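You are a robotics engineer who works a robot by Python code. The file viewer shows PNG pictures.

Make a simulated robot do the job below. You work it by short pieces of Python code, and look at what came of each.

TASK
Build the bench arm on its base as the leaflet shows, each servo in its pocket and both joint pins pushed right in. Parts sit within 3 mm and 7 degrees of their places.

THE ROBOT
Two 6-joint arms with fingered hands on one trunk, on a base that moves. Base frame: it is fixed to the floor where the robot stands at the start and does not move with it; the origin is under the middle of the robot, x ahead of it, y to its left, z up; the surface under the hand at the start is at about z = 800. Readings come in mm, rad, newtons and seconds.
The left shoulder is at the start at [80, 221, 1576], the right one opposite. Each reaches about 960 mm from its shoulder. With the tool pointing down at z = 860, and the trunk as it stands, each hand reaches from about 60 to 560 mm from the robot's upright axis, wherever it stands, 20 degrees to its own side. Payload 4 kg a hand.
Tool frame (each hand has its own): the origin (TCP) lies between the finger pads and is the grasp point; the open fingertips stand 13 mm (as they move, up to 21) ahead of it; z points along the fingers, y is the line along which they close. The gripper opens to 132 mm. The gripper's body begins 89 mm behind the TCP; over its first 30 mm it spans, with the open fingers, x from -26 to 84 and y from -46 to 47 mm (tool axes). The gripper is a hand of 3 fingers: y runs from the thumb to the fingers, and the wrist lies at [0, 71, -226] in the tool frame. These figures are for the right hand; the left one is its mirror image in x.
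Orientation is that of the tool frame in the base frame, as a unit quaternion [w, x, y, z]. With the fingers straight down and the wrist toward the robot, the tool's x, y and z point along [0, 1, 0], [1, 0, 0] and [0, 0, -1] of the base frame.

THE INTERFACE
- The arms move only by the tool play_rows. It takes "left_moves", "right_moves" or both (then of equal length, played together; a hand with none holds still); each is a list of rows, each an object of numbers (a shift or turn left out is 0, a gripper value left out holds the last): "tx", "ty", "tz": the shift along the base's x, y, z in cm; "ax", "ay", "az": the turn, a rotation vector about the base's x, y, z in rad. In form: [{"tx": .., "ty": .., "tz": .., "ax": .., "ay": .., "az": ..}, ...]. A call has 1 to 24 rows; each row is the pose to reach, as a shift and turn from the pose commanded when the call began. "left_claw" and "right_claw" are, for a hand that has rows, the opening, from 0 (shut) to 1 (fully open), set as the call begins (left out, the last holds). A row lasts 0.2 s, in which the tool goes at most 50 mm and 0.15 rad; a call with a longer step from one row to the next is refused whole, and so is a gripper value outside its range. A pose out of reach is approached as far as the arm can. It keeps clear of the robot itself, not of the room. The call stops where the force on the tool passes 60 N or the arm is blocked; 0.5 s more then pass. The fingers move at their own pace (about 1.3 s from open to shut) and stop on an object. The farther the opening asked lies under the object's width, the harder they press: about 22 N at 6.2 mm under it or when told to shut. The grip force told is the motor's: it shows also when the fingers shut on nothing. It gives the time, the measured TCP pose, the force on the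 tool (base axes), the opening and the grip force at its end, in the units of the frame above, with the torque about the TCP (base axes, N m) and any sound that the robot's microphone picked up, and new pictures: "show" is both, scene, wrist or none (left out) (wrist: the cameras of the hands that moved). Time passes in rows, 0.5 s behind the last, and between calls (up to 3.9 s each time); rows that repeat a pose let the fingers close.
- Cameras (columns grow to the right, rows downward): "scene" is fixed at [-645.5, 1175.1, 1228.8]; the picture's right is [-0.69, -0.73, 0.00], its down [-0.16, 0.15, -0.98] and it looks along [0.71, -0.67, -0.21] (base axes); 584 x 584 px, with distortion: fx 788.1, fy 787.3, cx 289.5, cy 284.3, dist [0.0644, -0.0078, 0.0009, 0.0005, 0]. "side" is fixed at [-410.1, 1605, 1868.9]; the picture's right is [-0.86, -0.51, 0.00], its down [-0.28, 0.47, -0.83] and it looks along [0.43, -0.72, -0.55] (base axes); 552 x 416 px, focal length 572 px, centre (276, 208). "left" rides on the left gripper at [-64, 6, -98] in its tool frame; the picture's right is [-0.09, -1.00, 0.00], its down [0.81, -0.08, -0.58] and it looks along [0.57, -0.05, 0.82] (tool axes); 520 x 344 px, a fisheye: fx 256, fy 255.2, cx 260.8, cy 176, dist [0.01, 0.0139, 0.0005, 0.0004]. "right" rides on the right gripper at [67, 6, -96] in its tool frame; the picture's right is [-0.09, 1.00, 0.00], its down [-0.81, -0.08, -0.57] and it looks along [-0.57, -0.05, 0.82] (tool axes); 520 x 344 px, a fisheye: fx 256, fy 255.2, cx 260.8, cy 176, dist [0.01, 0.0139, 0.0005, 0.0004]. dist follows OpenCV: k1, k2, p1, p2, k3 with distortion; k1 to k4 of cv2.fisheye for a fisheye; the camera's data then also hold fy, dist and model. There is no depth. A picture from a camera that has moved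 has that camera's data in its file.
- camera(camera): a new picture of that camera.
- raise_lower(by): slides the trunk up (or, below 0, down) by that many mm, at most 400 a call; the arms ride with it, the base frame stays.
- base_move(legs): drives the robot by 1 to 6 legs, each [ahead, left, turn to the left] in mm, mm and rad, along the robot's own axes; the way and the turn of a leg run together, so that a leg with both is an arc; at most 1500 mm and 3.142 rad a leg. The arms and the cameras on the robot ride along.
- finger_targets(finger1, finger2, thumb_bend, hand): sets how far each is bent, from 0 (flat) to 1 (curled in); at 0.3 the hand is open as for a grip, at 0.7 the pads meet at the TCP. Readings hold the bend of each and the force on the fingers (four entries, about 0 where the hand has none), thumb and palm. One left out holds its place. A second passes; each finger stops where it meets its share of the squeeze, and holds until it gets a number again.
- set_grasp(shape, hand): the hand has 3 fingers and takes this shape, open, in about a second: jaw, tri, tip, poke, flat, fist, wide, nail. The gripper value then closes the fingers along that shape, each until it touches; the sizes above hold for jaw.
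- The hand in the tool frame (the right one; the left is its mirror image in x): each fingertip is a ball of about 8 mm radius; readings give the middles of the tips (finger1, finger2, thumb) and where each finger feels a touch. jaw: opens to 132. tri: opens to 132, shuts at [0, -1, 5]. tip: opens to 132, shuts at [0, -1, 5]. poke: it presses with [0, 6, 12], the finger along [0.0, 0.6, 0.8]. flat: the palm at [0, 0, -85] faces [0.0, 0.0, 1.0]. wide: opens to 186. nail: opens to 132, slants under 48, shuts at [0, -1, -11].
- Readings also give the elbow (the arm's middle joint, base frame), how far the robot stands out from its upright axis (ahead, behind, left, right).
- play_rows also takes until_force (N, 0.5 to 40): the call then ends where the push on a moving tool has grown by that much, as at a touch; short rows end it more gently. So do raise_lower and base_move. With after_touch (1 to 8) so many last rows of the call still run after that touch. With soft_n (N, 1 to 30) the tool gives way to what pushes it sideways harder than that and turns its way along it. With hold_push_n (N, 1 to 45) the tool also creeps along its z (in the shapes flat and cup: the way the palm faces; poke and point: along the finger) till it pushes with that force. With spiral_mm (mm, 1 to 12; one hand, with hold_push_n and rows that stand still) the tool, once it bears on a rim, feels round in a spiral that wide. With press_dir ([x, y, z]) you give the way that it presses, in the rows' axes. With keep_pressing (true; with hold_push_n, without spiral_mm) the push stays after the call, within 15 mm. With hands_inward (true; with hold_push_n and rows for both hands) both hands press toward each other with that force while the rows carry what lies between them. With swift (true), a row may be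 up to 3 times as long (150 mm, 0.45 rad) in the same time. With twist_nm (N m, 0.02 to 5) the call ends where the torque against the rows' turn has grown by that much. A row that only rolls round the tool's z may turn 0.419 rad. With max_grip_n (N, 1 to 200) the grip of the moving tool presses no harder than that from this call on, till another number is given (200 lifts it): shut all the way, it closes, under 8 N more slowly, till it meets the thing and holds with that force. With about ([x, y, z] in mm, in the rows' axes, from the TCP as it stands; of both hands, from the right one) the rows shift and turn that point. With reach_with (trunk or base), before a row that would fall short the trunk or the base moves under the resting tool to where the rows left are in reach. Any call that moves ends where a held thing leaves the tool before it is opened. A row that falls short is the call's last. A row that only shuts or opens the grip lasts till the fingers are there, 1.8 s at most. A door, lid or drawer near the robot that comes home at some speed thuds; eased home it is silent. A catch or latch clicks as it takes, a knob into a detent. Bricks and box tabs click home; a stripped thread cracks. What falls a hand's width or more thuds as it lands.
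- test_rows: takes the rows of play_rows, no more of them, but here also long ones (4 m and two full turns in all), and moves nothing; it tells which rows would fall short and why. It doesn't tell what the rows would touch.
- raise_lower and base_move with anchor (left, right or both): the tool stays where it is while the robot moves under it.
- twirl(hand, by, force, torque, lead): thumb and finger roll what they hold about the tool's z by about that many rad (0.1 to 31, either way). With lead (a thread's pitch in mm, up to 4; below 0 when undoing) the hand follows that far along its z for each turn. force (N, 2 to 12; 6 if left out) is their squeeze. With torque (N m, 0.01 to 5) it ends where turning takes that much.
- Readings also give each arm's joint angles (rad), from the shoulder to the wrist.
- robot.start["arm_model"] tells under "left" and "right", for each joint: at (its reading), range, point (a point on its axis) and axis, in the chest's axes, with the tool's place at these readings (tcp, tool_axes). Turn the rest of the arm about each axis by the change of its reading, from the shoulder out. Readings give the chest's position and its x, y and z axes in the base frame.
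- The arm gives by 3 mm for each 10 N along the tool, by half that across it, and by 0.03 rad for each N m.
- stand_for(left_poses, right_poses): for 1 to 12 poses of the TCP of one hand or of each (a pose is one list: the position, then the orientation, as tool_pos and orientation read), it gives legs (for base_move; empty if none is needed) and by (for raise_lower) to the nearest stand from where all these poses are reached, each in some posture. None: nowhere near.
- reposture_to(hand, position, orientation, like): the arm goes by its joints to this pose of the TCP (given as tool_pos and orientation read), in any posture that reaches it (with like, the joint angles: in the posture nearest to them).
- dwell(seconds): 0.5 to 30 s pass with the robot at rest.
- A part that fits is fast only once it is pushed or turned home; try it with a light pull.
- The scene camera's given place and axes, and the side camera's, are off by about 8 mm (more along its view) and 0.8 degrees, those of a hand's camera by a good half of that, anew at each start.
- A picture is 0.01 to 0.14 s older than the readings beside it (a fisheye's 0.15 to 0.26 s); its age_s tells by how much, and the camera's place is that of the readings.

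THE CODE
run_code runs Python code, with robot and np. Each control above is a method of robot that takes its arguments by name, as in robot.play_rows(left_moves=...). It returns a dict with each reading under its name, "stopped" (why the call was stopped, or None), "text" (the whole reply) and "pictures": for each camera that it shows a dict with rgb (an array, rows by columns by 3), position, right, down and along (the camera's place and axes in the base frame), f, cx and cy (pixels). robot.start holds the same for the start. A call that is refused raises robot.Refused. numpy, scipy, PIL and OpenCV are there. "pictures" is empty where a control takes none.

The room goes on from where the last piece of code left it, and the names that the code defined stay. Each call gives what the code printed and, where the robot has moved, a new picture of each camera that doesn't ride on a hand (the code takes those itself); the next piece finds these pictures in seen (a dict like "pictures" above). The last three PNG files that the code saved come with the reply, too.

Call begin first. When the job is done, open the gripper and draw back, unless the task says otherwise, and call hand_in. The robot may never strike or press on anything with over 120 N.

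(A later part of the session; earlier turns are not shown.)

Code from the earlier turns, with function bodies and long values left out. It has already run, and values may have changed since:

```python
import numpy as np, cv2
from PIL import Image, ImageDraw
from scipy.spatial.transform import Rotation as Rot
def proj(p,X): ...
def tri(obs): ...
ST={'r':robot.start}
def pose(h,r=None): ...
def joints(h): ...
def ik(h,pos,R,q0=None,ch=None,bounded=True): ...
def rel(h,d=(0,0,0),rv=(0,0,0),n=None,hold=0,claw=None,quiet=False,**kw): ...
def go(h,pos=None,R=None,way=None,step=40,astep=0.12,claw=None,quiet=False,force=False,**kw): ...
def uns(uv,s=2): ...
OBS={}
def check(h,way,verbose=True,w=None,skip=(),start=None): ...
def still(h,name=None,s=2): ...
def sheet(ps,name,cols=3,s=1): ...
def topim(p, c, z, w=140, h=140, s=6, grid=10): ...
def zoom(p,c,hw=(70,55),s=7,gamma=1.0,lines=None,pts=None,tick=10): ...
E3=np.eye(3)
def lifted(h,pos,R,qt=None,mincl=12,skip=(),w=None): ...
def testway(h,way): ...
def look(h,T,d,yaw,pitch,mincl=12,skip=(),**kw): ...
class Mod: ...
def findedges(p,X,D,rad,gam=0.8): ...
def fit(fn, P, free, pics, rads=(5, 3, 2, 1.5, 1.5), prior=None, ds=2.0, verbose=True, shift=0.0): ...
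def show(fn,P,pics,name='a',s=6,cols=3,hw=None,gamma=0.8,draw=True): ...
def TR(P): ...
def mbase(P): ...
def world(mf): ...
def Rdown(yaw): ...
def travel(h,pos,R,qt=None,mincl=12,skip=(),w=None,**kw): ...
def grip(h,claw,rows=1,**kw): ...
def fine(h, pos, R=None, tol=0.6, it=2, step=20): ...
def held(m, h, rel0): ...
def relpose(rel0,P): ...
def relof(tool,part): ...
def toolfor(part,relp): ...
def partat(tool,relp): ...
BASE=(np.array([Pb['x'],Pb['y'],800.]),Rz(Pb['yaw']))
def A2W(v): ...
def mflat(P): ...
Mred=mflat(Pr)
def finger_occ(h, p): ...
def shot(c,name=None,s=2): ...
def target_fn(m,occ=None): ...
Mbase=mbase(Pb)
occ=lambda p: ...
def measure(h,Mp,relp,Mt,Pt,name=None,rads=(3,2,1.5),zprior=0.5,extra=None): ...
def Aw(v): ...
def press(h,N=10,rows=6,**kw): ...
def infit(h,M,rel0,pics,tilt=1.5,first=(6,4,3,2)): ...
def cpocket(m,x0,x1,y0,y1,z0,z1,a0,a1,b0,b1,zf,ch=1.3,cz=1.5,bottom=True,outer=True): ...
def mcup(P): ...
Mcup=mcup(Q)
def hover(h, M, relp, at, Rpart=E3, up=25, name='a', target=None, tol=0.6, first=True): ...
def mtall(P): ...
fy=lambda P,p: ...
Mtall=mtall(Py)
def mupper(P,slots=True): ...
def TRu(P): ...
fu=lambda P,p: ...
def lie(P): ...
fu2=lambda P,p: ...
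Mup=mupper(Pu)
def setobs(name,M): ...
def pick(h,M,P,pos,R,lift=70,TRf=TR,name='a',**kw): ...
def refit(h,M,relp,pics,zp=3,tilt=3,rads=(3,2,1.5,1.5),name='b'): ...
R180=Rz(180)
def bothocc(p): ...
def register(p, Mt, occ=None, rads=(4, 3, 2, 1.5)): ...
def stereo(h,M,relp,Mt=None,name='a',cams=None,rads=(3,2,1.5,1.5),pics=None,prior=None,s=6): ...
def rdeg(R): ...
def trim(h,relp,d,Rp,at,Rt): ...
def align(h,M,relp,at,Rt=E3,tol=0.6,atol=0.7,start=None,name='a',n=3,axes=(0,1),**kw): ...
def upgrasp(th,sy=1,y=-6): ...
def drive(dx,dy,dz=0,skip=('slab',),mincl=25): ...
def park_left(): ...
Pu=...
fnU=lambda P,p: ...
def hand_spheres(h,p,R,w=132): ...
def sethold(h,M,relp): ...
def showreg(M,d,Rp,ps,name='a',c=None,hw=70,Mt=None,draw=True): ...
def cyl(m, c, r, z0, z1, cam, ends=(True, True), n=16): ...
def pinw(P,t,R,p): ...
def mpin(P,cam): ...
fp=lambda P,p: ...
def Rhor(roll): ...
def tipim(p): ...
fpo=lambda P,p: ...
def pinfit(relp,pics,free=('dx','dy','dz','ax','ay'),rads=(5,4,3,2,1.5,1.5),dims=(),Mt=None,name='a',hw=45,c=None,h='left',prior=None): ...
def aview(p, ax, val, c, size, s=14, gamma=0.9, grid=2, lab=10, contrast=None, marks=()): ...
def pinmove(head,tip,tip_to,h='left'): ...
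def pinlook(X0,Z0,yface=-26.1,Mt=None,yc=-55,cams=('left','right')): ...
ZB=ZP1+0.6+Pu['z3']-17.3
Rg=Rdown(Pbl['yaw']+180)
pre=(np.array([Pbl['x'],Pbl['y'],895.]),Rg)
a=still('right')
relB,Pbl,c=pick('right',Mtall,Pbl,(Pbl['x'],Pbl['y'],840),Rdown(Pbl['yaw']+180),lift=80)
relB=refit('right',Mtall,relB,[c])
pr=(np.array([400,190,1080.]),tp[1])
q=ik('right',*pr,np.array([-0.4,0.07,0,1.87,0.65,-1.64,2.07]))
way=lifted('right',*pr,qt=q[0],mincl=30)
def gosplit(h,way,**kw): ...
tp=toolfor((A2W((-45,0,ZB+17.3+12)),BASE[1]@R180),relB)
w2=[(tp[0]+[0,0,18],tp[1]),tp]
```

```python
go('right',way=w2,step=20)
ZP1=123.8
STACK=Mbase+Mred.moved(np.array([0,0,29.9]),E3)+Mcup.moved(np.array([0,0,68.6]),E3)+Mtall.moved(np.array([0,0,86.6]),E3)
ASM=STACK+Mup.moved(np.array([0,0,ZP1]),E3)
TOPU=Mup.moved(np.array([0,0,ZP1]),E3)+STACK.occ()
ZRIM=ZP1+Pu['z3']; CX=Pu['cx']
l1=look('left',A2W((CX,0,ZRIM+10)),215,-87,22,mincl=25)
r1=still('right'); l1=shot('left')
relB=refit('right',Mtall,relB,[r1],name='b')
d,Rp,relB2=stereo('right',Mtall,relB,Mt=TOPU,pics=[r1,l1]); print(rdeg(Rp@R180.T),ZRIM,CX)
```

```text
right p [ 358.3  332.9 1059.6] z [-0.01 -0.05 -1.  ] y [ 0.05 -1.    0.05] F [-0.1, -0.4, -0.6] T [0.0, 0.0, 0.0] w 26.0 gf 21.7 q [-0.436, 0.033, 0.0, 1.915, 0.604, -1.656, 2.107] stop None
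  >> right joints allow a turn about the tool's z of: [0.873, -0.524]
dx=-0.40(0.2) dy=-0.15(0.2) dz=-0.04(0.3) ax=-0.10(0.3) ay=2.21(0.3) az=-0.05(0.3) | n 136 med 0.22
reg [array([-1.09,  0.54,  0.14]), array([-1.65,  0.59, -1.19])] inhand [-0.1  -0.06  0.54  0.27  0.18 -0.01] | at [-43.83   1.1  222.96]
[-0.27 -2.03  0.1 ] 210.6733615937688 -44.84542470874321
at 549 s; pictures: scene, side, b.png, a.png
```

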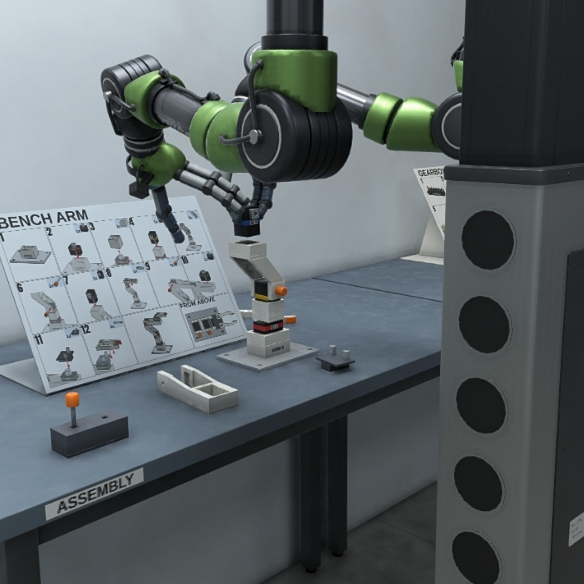

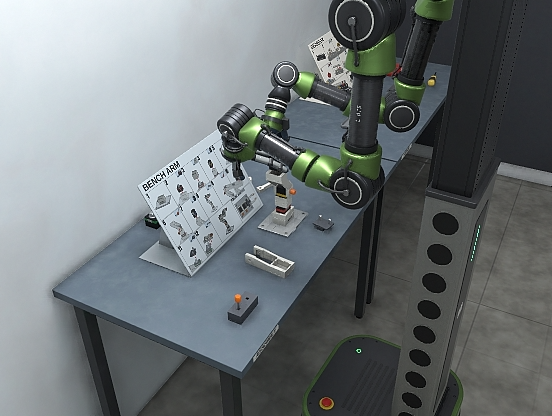

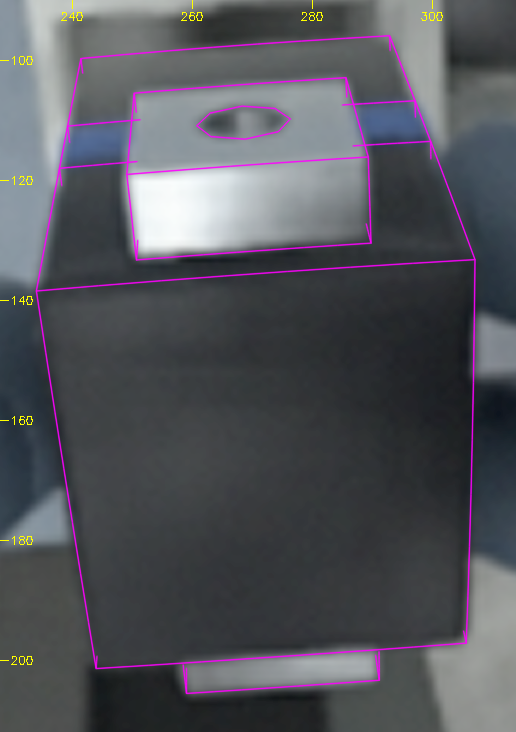

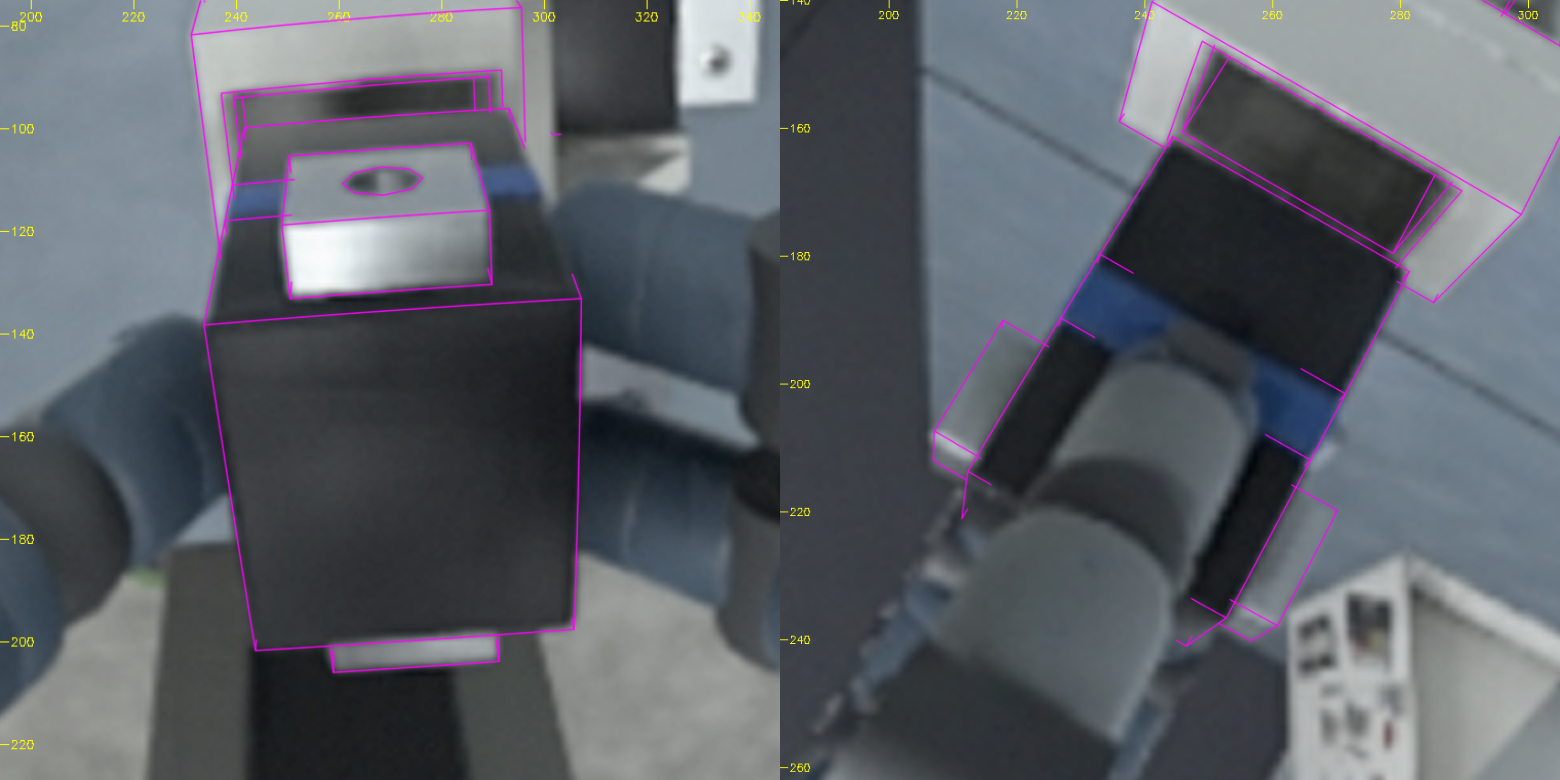

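```python
relB=relB2
e,relB=align('right',Mtall,relB,(CX,0,ZRIM+4),R180,start=(d,Rp),Mt=TOPU)
if np.hypot(*e[:2])<0.9:
    r=rel('right',Aw((e[0],e[1],-25)),n=13,until_force=5)
    d,Rp,_=stereo('right',Mtall,relB,Mt=TOPU); print(rdeg(Rp@R180.T))
```

```text
err [-1.01 -1.1  -8.28] [ 0.27  2.03 -0.1 ]
reg [array([-0.16,  0.33, -0.82]), array([-1.25,  1.12, -0.88])] inhand [ 0.03  0.44 -0.8   0.11 -0.17  0.21] | at [-45.05   0.1  215.99]
   err [ 0.21 -0.1  -1.32] [ 0.1   0.11 -0.11]
right p [ 358.1  332.5 1029.4] z [-0.   -0.01 -1.  ] y [ 0.05 -1.    0.01] F [0.3, -0.1, 4.0] T [-0.03, -0.02, 0.04] w 26.0 gf 22.1 q [-0.426, 0.0, 0.0, 1.855, 0.63, -1.564, 2.037] stop None
  >> right joints allow a turn about the tool's z of: [0.873, -0.698]
  >> heard: snap
reg [array([0.6 , 0.54, 2.16]), array([-1.66,  1.53, -1.21])] inhand [-0.17 -1.71  1.86 -1.09  0.51 -0.45] | at [-45.32   0.88 191.87]
[ 1.33 -0.58 -0.14]
at 554 s; pictures: scene, side, a.png
```

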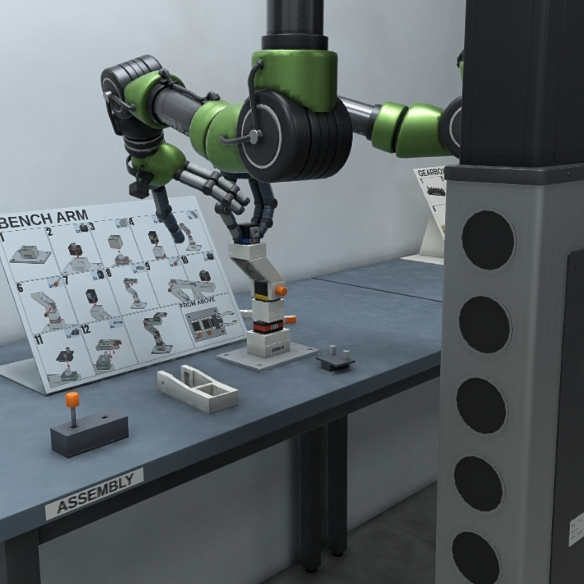

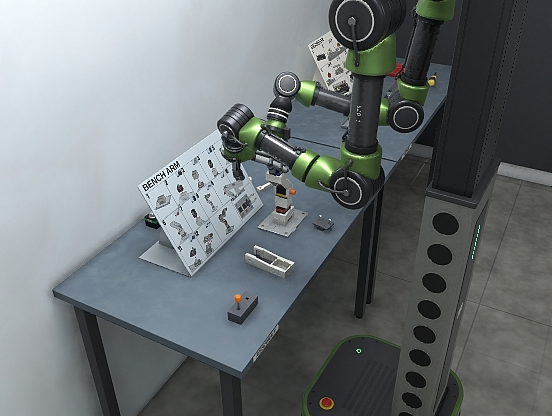

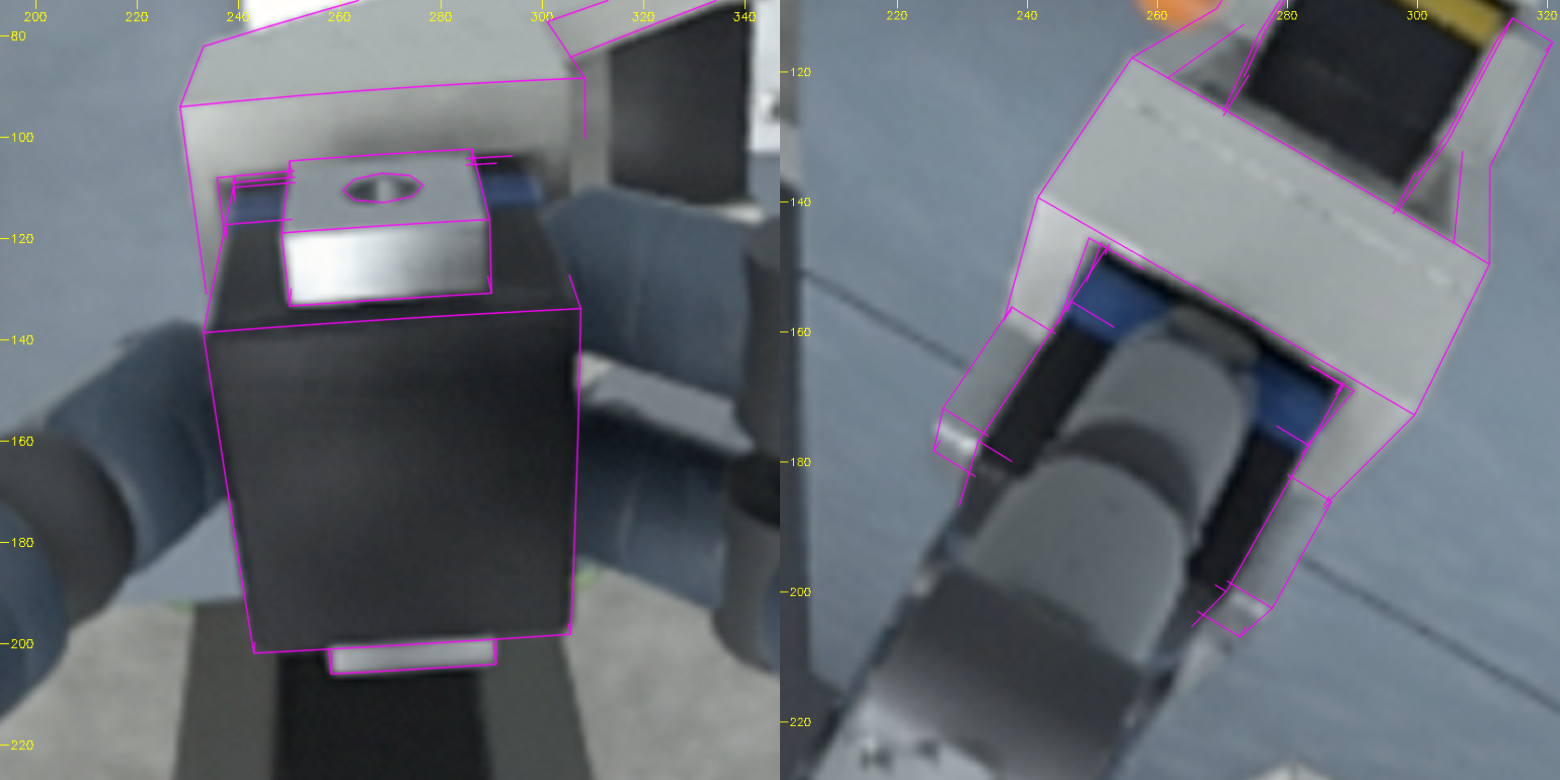

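```python
press('right',7,rows=4)
grip('right',0.42,4); sethold('right',None,None)
rel('right',(0,0,40),n=4)
rT=still('right'); lT=shot('left')
ZBL=193.2
ps=[register(p,ASM,Mtall.moved(A2W((CX,0,ZBL)),BASE[1])) for p in (rT,lT)]
Q=fit(lambda P,p: Mtall.moved(*TR(P)).moved(*BASE)+ASM.moved(*BASE).occ()+bothocc(p),dict(x=CX,y=0,z=ZBL,yaw=0,rx=0,ry=0),['x','y','z','yaw','rx','ry'],ps,rads=(3,2,1.5),prior=dict(rx=1,ry=1,yaw=1))
OBS['blueA']=(A2W((CX,0,ZBL+24)),BASE[1],(15,23,24.5))
go('right',way=[(np.array([400,170,1070.]),pose('right')[1])],step=30)
FS=[]
for yaw,pitch in ((-80,50),(0,88),(10,52),(80,55)):
    a=look('left',(285,490,815),215,yaw,pitch,mincl=15)
    if a: FS.append(a); print(joints('left'))
sheet(FS,'a',2,1.5)
```

```text
right p [ 358.4  332.7 1029.2] z [ 0.   -0.01 -1.  ] y [ 0.05 -1.    0.01] F [1.6, 0.2, 7.8] T [-0.05, -0.02, 0.0] w 26.1 gf 22.3 q [-0.424, 0.0, 0.0, 1.854, 0.632, -1.564, 2.037] stop None
  mean [0.1, 0.94, 5.7]
  >> right joints allow a turn about the tool's z of: [0.873, -0.698]
right p [ 359.   332.9 1029.2] z [-0.   -0.01 -1.  ] y [ 0.05 -1.    0.01] F [-0.6, 0.7, 0.2] T [0.02, 0.03, 0.03] w 54.6 gf 0.0 q [-0.424, 0.0, 0.0, 1.855, 0.63, -1.564, 2.037] stop None
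  tips [[12.1, 35.1, 5.7], [-11.4, 34.9, 5.4], [-0.2, -36.3, 3.3]] ff [0.0, 0.1, 0.1, 0.0, 0.0, 0.0]
  >> right joints allow a turn about the tool's z of: [0.873, -0.698]
right p [ 356.   331.3 1066. ] z [-0.   -0.01 -1.  ] y [ 0.05 -1.    0.01] F [0.2, 0.1, -0.9] T [-0.04, -0.01, -0.03] w 54.7 gf 0.0 q [-0.426, 0.017, 0.0, 1.943, 0.634, -1.649, 2.1] stop None
  >> right joints allow a turn about the tool's z of: [0.873, -0.524]
x=-45.00(0.5) y=0.43(0.3) z=192.55(0.2) yaw=-0.28(0.3) rx=0.81(0.4) ry=-0.52(0.6) | n 242 med 0.28
right p [ 399.5  170.5 1067.8] z [-0.   -0.01 -1.  ] y [ 0.05 -1.    0.01] F [-0.1, 0.1, 0.1] T [0.0, 0.0, -0.01] w 54.7 gf 0.0 q [0.019, 0.045, 0.0, 1.922, 0.74, -1.916, 1.78] stop None
  >> right joints allow a turn about the tool's z of: [1.222, 0.0]
no view (285, 490, 815) -80 50
[-0.78 -0.28  0.    1.65 -0.9  -1.25 -2.42]
[-0.61 -0.33  0.    1.75 -0.57 -1.83 -0.9 ]
[-1.12  0.13  0.    0.82 -1.19 -1.55 -2.34]
at 579 s; pictures: scene, side, a.png
```

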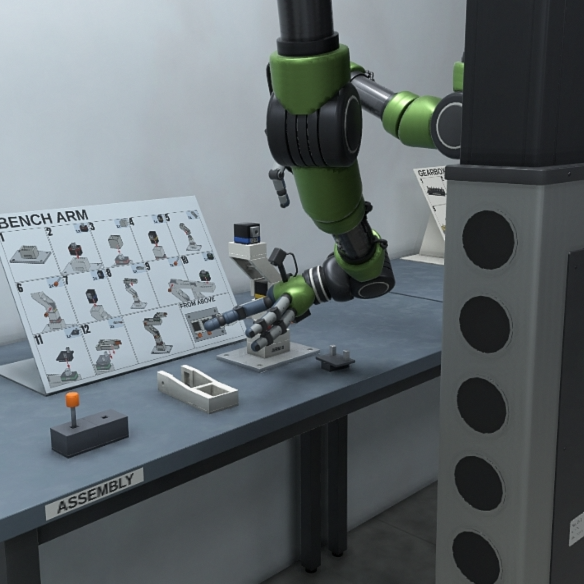

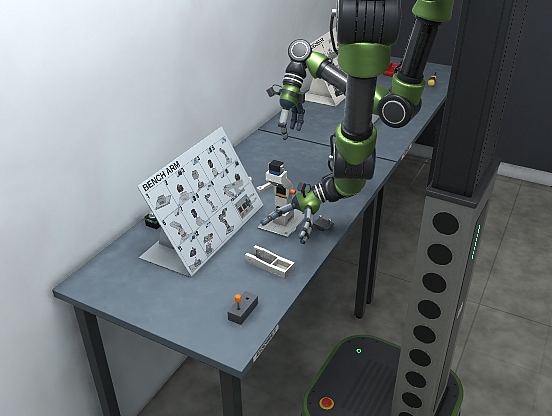

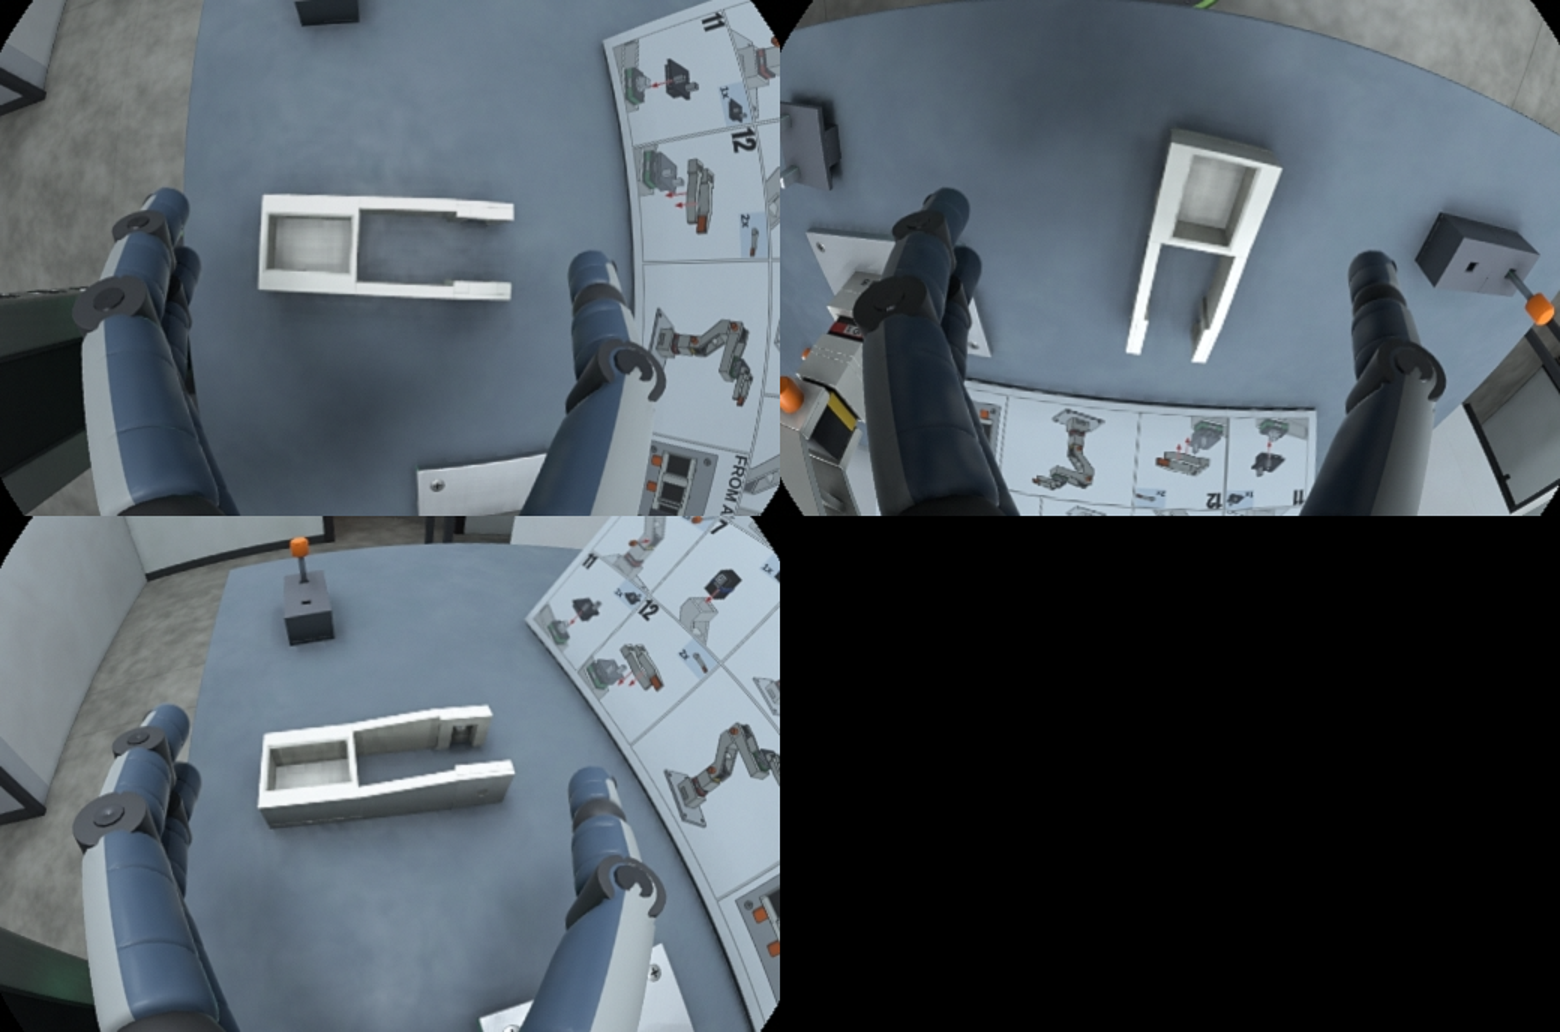

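```python
Image.fromarray(topim(FS[0],(290,492),826,90,170,6)).save('b.png')
for u,v in [((263,195),(265,735)),((258,289),(258,795)),((513,204),(489,706)),((511,299),(513,772)),((357,198),(352,725))]:
    print(tri([(FS[0],uns(u,1.5)),(FS[2],uns((v[0],v[1]-516),1.5))]))
Image.fromarray(zoom(FS[2],(257,167),(95,50),8,1.4)).save('a.png')
```

```text
(array([213.77, 528.65, 823.77]), [0.3797371151275205, 0.34771574882090284])
(array([214.71, 477.22, 835.13]), [0.04761125194167866, 0.04938816623782517])
(array([351.7 , 523.15, 829.98]), [0.37316602997494236, 0.3324955708473803])
(array([348.38, 471.28, 831.78]), [0.8853598446342444, 0.8967426616117072])
(array([266.8 , 525.84, 824.42]), [0.8295291704962462, 0.7502880437535718])
at 579 s; pictures: b.png, a.png
```

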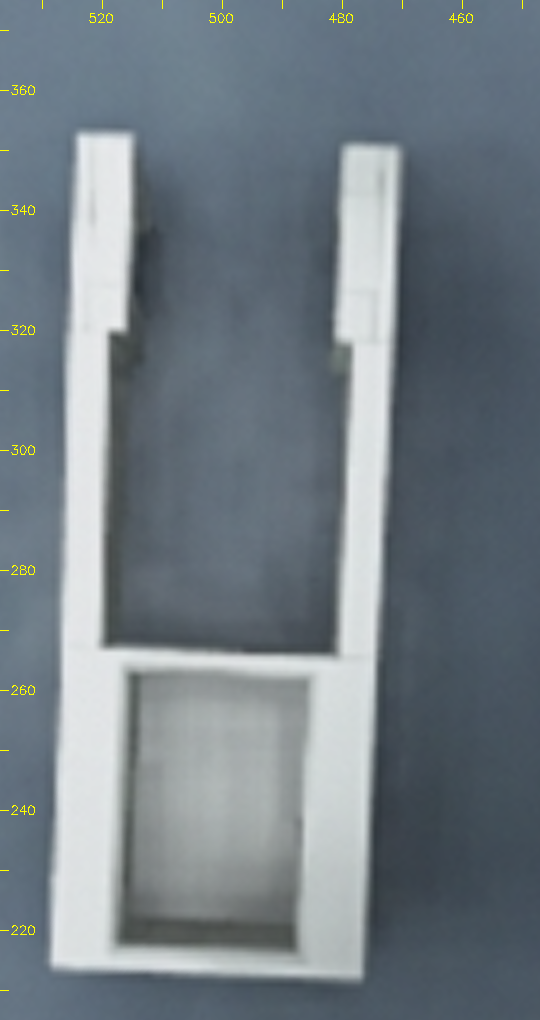

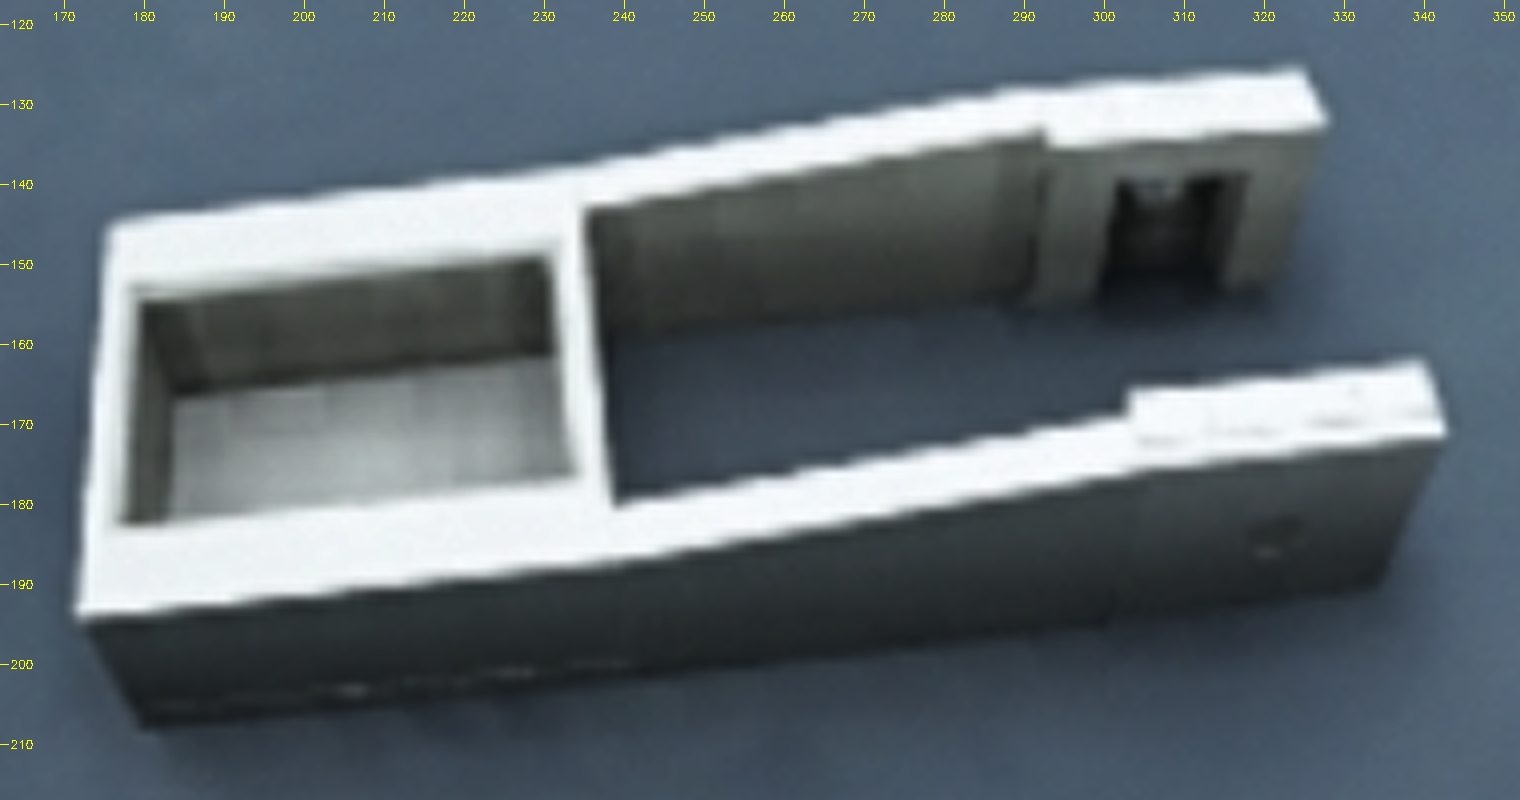

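```python
import inspect
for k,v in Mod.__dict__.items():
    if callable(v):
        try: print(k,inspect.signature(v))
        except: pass
print(Mup.__dict__.keys())
print(Pu)
import dis
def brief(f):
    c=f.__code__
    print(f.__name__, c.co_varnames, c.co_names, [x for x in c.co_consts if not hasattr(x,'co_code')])
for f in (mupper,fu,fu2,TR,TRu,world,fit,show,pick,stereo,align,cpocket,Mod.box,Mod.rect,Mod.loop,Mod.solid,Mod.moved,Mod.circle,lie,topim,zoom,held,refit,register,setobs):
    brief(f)
print(len(FS), FS[0].keys())
sheet(FS,'a',cols=2,s=2)
```

```text
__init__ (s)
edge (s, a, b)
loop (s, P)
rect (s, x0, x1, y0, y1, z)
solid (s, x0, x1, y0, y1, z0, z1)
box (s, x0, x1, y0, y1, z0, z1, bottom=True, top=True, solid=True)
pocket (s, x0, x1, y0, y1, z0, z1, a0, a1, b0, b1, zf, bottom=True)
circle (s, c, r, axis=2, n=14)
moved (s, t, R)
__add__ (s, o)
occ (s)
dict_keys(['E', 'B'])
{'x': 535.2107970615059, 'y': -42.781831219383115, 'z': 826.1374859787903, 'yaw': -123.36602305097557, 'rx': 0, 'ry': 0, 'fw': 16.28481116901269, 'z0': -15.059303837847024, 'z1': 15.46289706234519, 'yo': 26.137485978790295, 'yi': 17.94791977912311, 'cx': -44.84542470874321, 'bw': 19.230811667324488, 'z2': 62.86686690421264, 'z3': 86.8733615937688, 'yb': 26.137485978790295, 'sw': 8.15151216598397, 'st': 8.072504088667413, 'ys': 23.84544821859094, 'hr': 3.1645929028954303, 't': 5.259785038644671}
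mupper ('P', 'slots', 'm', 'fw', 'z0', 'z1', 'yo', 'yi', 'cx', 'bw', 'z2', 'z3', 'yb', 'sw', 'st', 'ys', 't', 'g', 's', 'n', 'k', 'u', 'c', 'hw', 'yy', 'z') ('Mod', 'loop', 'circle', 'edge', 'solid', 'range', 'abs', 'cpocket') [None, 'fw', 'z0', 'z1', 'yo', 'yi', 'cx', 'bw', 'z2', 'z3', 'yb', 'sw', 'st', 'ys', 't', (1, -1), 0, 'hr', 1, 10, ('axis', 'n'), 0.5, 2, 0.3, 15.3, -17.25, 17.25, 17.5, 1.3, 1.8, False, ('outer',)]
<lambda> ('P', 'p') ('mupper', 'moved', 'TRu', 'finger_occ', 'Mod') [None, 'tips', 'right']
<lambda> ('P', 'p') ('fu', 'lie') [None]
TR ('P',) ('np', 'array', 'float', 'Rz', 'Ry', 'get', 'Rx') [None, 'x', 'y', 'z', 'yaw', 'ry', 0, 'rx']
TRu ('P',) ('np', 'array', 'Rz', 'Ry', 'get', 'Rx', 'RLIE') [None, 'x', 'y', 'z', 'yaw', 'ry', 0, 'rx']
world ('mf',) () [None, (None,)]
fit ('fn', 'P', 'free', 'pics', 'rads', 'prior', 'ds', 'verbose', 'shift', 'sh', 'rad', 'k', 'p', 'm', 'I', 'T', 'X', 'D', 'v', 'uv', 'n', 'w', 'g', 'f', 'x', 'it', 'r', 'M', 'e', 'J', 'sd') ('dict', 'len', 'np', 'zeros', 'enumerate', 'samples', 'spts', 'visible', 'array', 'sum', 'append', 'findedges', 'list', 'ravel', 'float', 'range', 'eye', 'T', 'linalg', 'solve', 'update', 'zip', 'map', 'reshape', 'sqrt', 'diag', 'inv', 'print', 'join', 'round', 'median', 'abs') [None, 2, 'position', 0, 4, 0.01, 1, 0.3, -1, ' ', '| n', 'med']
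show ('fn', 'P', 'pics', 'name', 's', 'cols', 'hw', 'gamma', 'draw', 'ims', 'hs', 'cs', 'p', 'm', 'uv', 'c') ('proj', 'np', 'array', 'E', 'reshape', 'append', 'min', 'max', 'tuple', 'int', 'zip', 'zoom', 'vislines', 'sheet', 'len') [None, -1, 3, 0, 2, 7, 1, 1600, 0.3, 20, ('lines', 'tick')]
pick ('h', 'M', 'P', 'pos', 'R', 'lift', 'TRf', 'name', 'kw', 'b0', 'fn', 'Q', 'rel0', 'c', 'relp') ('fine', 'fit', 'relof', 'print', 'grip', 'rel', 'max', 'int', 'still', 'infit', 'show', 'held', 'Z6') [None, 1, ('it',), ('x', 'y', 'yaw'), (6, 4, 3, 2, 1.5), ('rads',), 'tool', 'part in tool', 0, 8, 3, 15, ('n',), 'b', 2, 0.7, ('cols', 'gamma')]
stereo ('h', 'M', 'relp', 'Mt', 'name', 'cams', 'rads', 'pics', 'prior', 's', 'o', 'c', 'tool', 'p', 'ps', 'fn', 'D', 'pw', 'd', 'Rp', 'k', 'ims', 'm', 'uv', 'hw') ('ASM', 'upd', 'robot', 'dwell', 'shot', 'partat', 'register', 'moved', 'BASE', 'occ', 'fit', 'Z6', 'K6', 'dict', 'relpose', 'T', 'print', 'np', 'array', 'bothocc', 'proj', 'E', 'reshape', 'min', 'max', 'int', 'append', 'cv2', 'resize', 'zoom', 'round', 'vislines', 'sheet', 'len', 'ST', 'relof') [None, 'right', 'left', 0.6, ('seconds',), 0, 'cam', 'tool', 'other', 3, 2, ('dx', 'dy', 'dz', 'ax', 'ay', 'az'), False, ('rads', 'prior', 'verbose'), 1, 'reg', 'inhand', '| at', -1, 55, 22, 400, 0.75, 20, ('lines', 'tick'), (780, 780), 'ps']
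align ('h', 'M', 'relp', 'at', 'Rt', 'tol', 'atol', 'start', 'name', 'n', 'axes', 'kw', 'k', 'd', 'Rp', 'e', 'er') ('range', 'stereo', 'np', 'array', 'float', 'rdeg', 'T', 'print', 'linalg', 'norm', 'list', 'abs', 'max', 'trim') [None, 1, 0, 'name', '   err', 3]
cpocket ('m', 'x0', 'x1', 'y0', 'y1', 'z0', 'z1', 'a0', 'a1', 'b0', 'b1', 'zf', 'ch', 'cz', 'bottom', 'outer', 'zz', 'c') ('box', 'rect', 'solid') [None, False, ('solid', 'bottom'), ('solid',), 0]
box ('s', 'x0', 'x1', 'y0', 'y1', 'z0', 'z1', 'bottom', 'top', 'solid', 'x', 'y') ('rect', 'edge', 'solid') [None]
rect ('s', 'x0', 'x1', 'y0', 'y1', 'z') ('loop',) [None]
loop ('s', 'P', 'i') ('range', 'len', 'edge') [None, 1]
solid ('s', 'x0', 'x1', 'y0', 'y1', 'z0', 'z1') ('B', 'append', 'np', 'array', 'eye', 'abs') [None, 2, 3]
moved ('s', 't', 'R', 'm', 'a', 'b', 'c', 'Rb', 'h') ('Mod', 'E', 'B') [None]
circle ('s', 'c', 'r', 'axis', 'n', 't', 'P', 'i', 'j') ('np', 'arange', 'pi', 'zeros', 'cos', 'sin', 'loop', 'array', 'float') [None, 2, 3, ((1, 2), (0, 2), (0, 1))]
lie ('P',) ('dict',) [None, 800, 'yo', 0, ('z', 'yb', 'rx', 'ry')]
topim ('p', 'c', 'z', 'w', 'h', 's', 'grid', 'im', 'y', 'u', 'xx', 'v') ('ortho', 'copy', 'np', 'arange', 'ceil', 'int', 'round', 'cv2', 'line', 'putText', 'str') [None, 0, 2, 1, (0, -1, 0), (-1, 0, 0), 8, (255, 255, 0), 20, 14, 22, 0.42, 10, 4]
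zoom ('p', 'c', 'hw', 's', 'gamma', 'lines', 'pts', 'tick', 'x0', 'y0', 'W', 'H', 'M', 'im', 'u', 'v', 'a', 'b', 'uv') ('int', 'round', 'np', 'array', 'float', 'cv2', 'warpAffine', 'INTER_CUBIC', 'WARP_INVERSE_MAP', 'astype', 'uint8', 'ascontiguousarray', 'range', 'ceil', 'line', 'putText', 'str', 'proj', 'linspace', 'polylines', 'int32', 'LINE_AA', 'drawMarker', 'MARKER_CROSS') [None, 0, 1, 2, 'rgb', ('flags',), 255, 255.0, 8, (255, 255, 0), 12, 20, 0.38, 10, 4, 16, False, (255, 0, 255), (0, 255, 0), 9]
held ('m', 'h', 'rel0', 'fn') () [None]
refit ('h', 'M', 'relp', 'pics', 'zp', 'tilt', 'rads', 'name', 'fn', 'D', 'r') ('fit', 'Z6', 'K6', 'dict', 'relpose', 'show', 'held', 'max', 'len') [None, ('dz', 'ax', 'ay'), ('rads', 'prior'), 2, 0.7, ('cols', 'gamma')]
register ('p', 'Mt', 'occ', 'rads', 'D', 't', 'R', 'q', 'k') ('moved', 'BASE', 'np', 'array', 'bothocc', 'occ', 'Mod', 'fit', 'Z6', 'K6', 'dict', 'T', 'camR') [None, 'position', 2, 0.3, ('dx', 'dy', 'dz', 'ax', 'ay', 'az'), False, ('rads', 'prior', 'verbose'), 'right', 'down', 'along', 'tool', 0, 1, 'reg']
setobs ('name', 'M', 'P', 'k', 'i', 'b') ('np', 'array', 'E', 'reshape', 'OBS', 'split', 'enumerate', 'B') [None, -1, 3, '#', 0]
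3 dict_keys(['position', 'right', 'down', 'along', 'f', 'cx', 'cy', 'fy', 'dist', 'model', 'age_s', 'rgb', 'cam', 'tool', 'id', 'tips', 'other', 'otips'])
at 579 s; pictures: none, as the robot has not moved
```

View /tmp/a.png

```text
The path /tmp/a.png does not exist. Please provide a valid path.
```

```python
ims=[]
for p in FS:
    c=proj(p,np.array([[282,499,815.]]))[0]
    print(p['position'].round(), c)
    ims.append(zoom(p,c,hw=(130,90),s=4,gamma=0.8,tick=20))
sheet(ims[:2],'a',cols=1); sheet(ims[2:],'b',cols=1)
```

```text
[ 276.  491. 1030.] [257.12 165.33]
[155. 468. 986.] [271.24 174.14]
[263. 367. 992.] [255.45 166.66]
at 579 s; pictures: a.png, b.png
```

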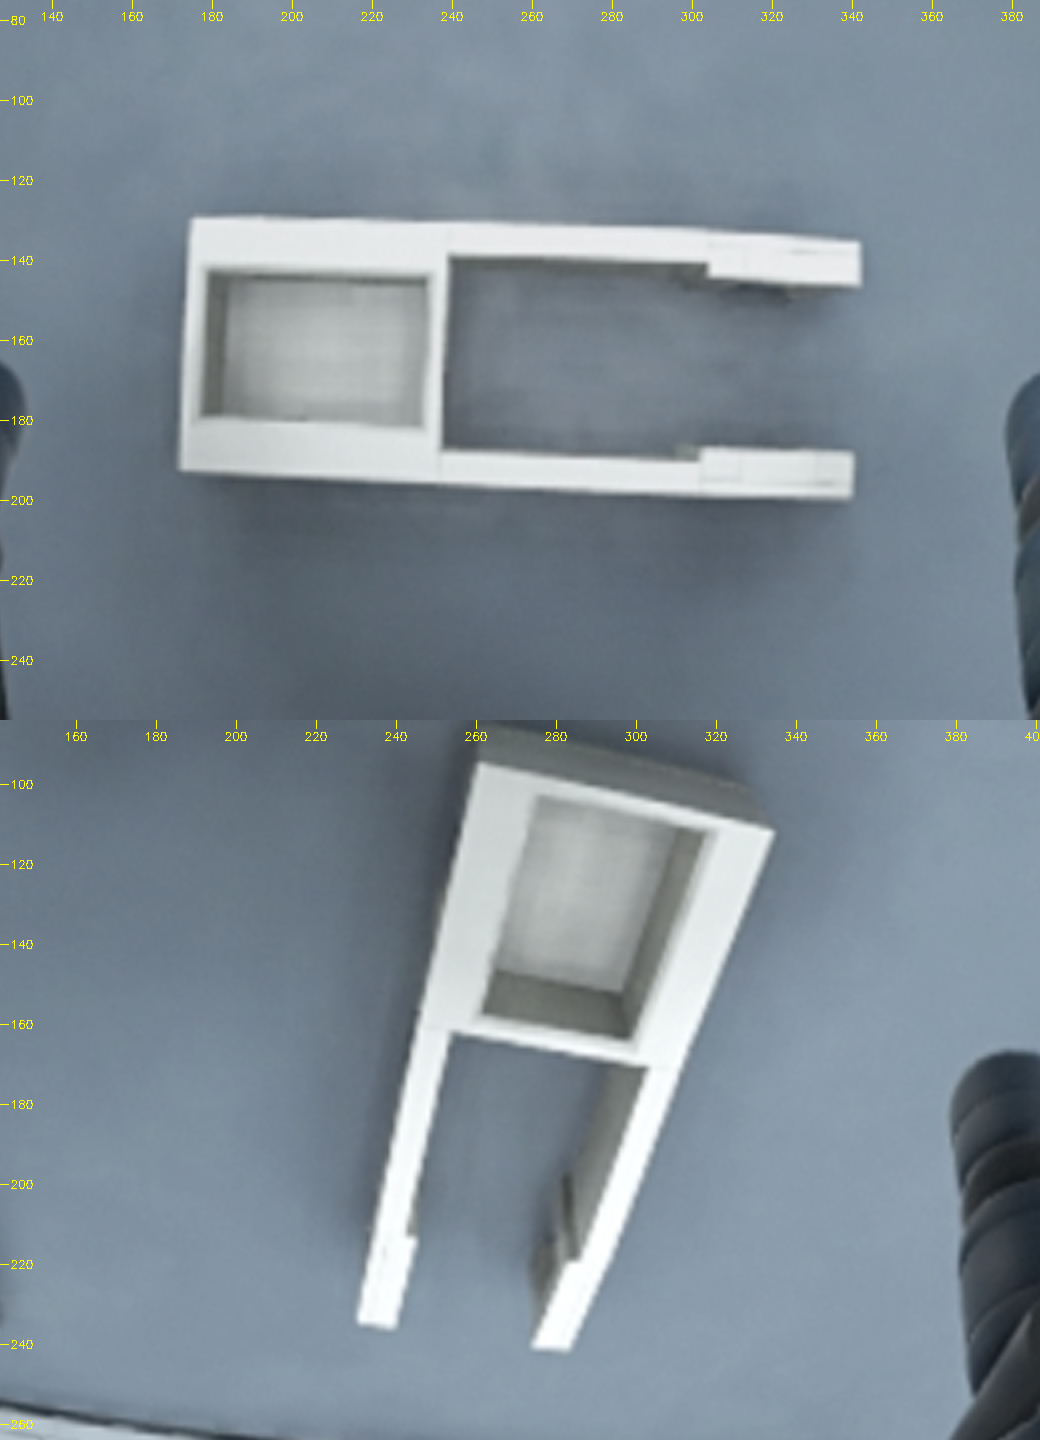

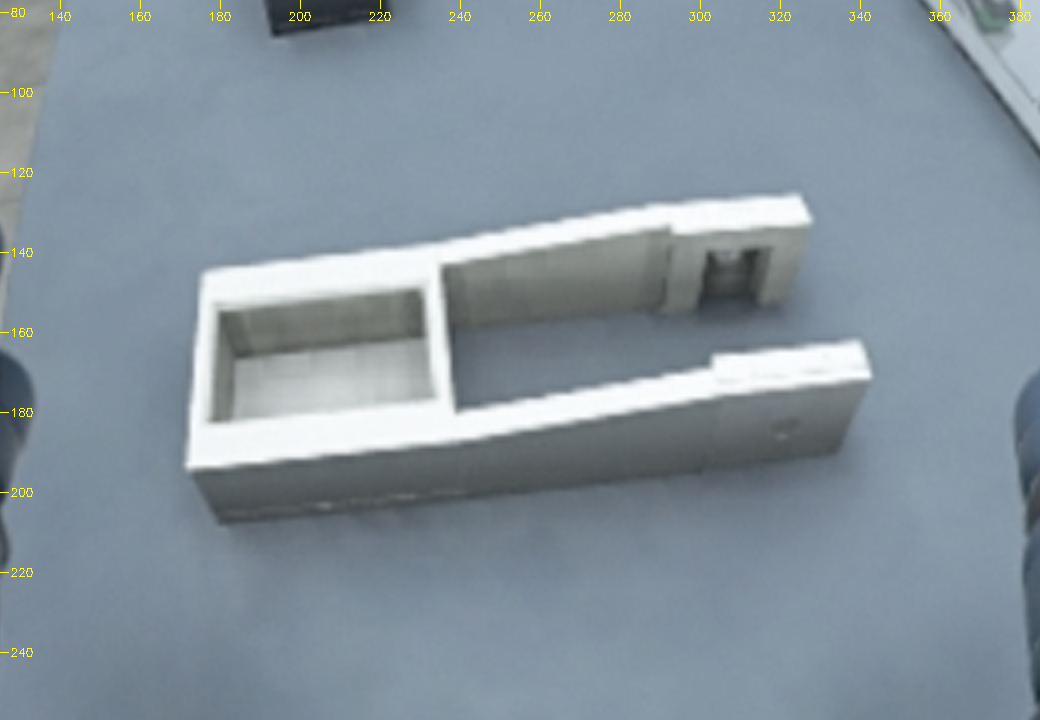

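```python
def mfore(P):
    m=Mod()
    fw,z0,z1,yo,yi,t,x0,x1,b0,b1,px,a,b,zf,sw,st,ys=[P[k] for k in 'fw z0 z1 yo yi t x0 x1 b0 b1 px a b zf sw st ys'.split()]
    for g in (1,-1):
        y=g*yo
        m.loop([(-fw,y,z0),(fw,y,z0),(x0,y,b0),(x1,y,b0),(x1,y,b1),(x0,y,b1),(fw,y,z1),(-fw,y,z1)])
        m.circle((0,y,0),P['hr'],axis=1,n=10)
        y=g*yi
        m.loop([(-fw,y,z0),(-sw,y,z0),(-sw,y,st),(sw,y,st),(sw,y,z0),(fw,y,z0),(fw,y,z1),(-fw,y,z1)])
        for z in (z0,z1): m.edge((-fw,g*yi,z),(-fw,g*yo,z))
        m.edge((fw,g*yi,z1),(fw,g*(yo-t),z1))
        y=g*(yo-t)
        m.edge((fw,y,z1),(x0,y,b1)); m.edge((fw,y,z0),(x0,y,b0)); m.edge((x0,y,b0),(x0,y,b1))
        lo,hi=sorted((g*yi,g*yo))
        m.solid(-fw,-sw,lo,hi,z0,z1); m.solid(sw,fw,lo,hi,z0,z1); m.solid(-sw,sw,lo,hi,st,z1)
        lo,hi=sorted((g*ys,g*yo)); m.solid(-sw,sw,lo,hi,z0,st)
        lo,hi=sorted((g*(yo-t),g*yo)); n=8
        for k in range(n):
            u0,u1=k/n,(k+1)/n
            m.solid(fw+(x0-fw)*u0,fw+(x0-fw)*u1,lo,hi,max(z0+(b0-z0)*u0,z0+(b0-z0)*u1),min(z1+(b1-z1)*u0,z1+(b1-z1)*u1))
    for z in (b0,b1):
        m.edge((x1,-yo,z),(x1,yo,z)); m.edge((x0,-(yo-t),z),(x0,yo-t,z))
    cpocket(m,x0,x1,-yo,yo,b0,b1,px-a,px+a,-b,b,zf,1.3,1.8,outer=False)
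    return m
Pf=dict(x=335,y=497.5,z=815.06,yaw=178,rx=0,ry=0,fw=16.28,z0=-15.06,z1=15.46,yo=26.14,yi=17.95,t=6.3,x0=68,x1=122,b0=-15.06,b1=9,px=95,a=23.3,b=15.3,zf=-10,sw=8.15,st=8.07,ys=23.85,hr=3.16)
ff=world(mfore)
try:
    show(ff,Pf,FS,'a',cols=2)
except Exception as e:
    import traceback; traceback.print_exc()
```

```text
at 579 s; pictures: a.png
```

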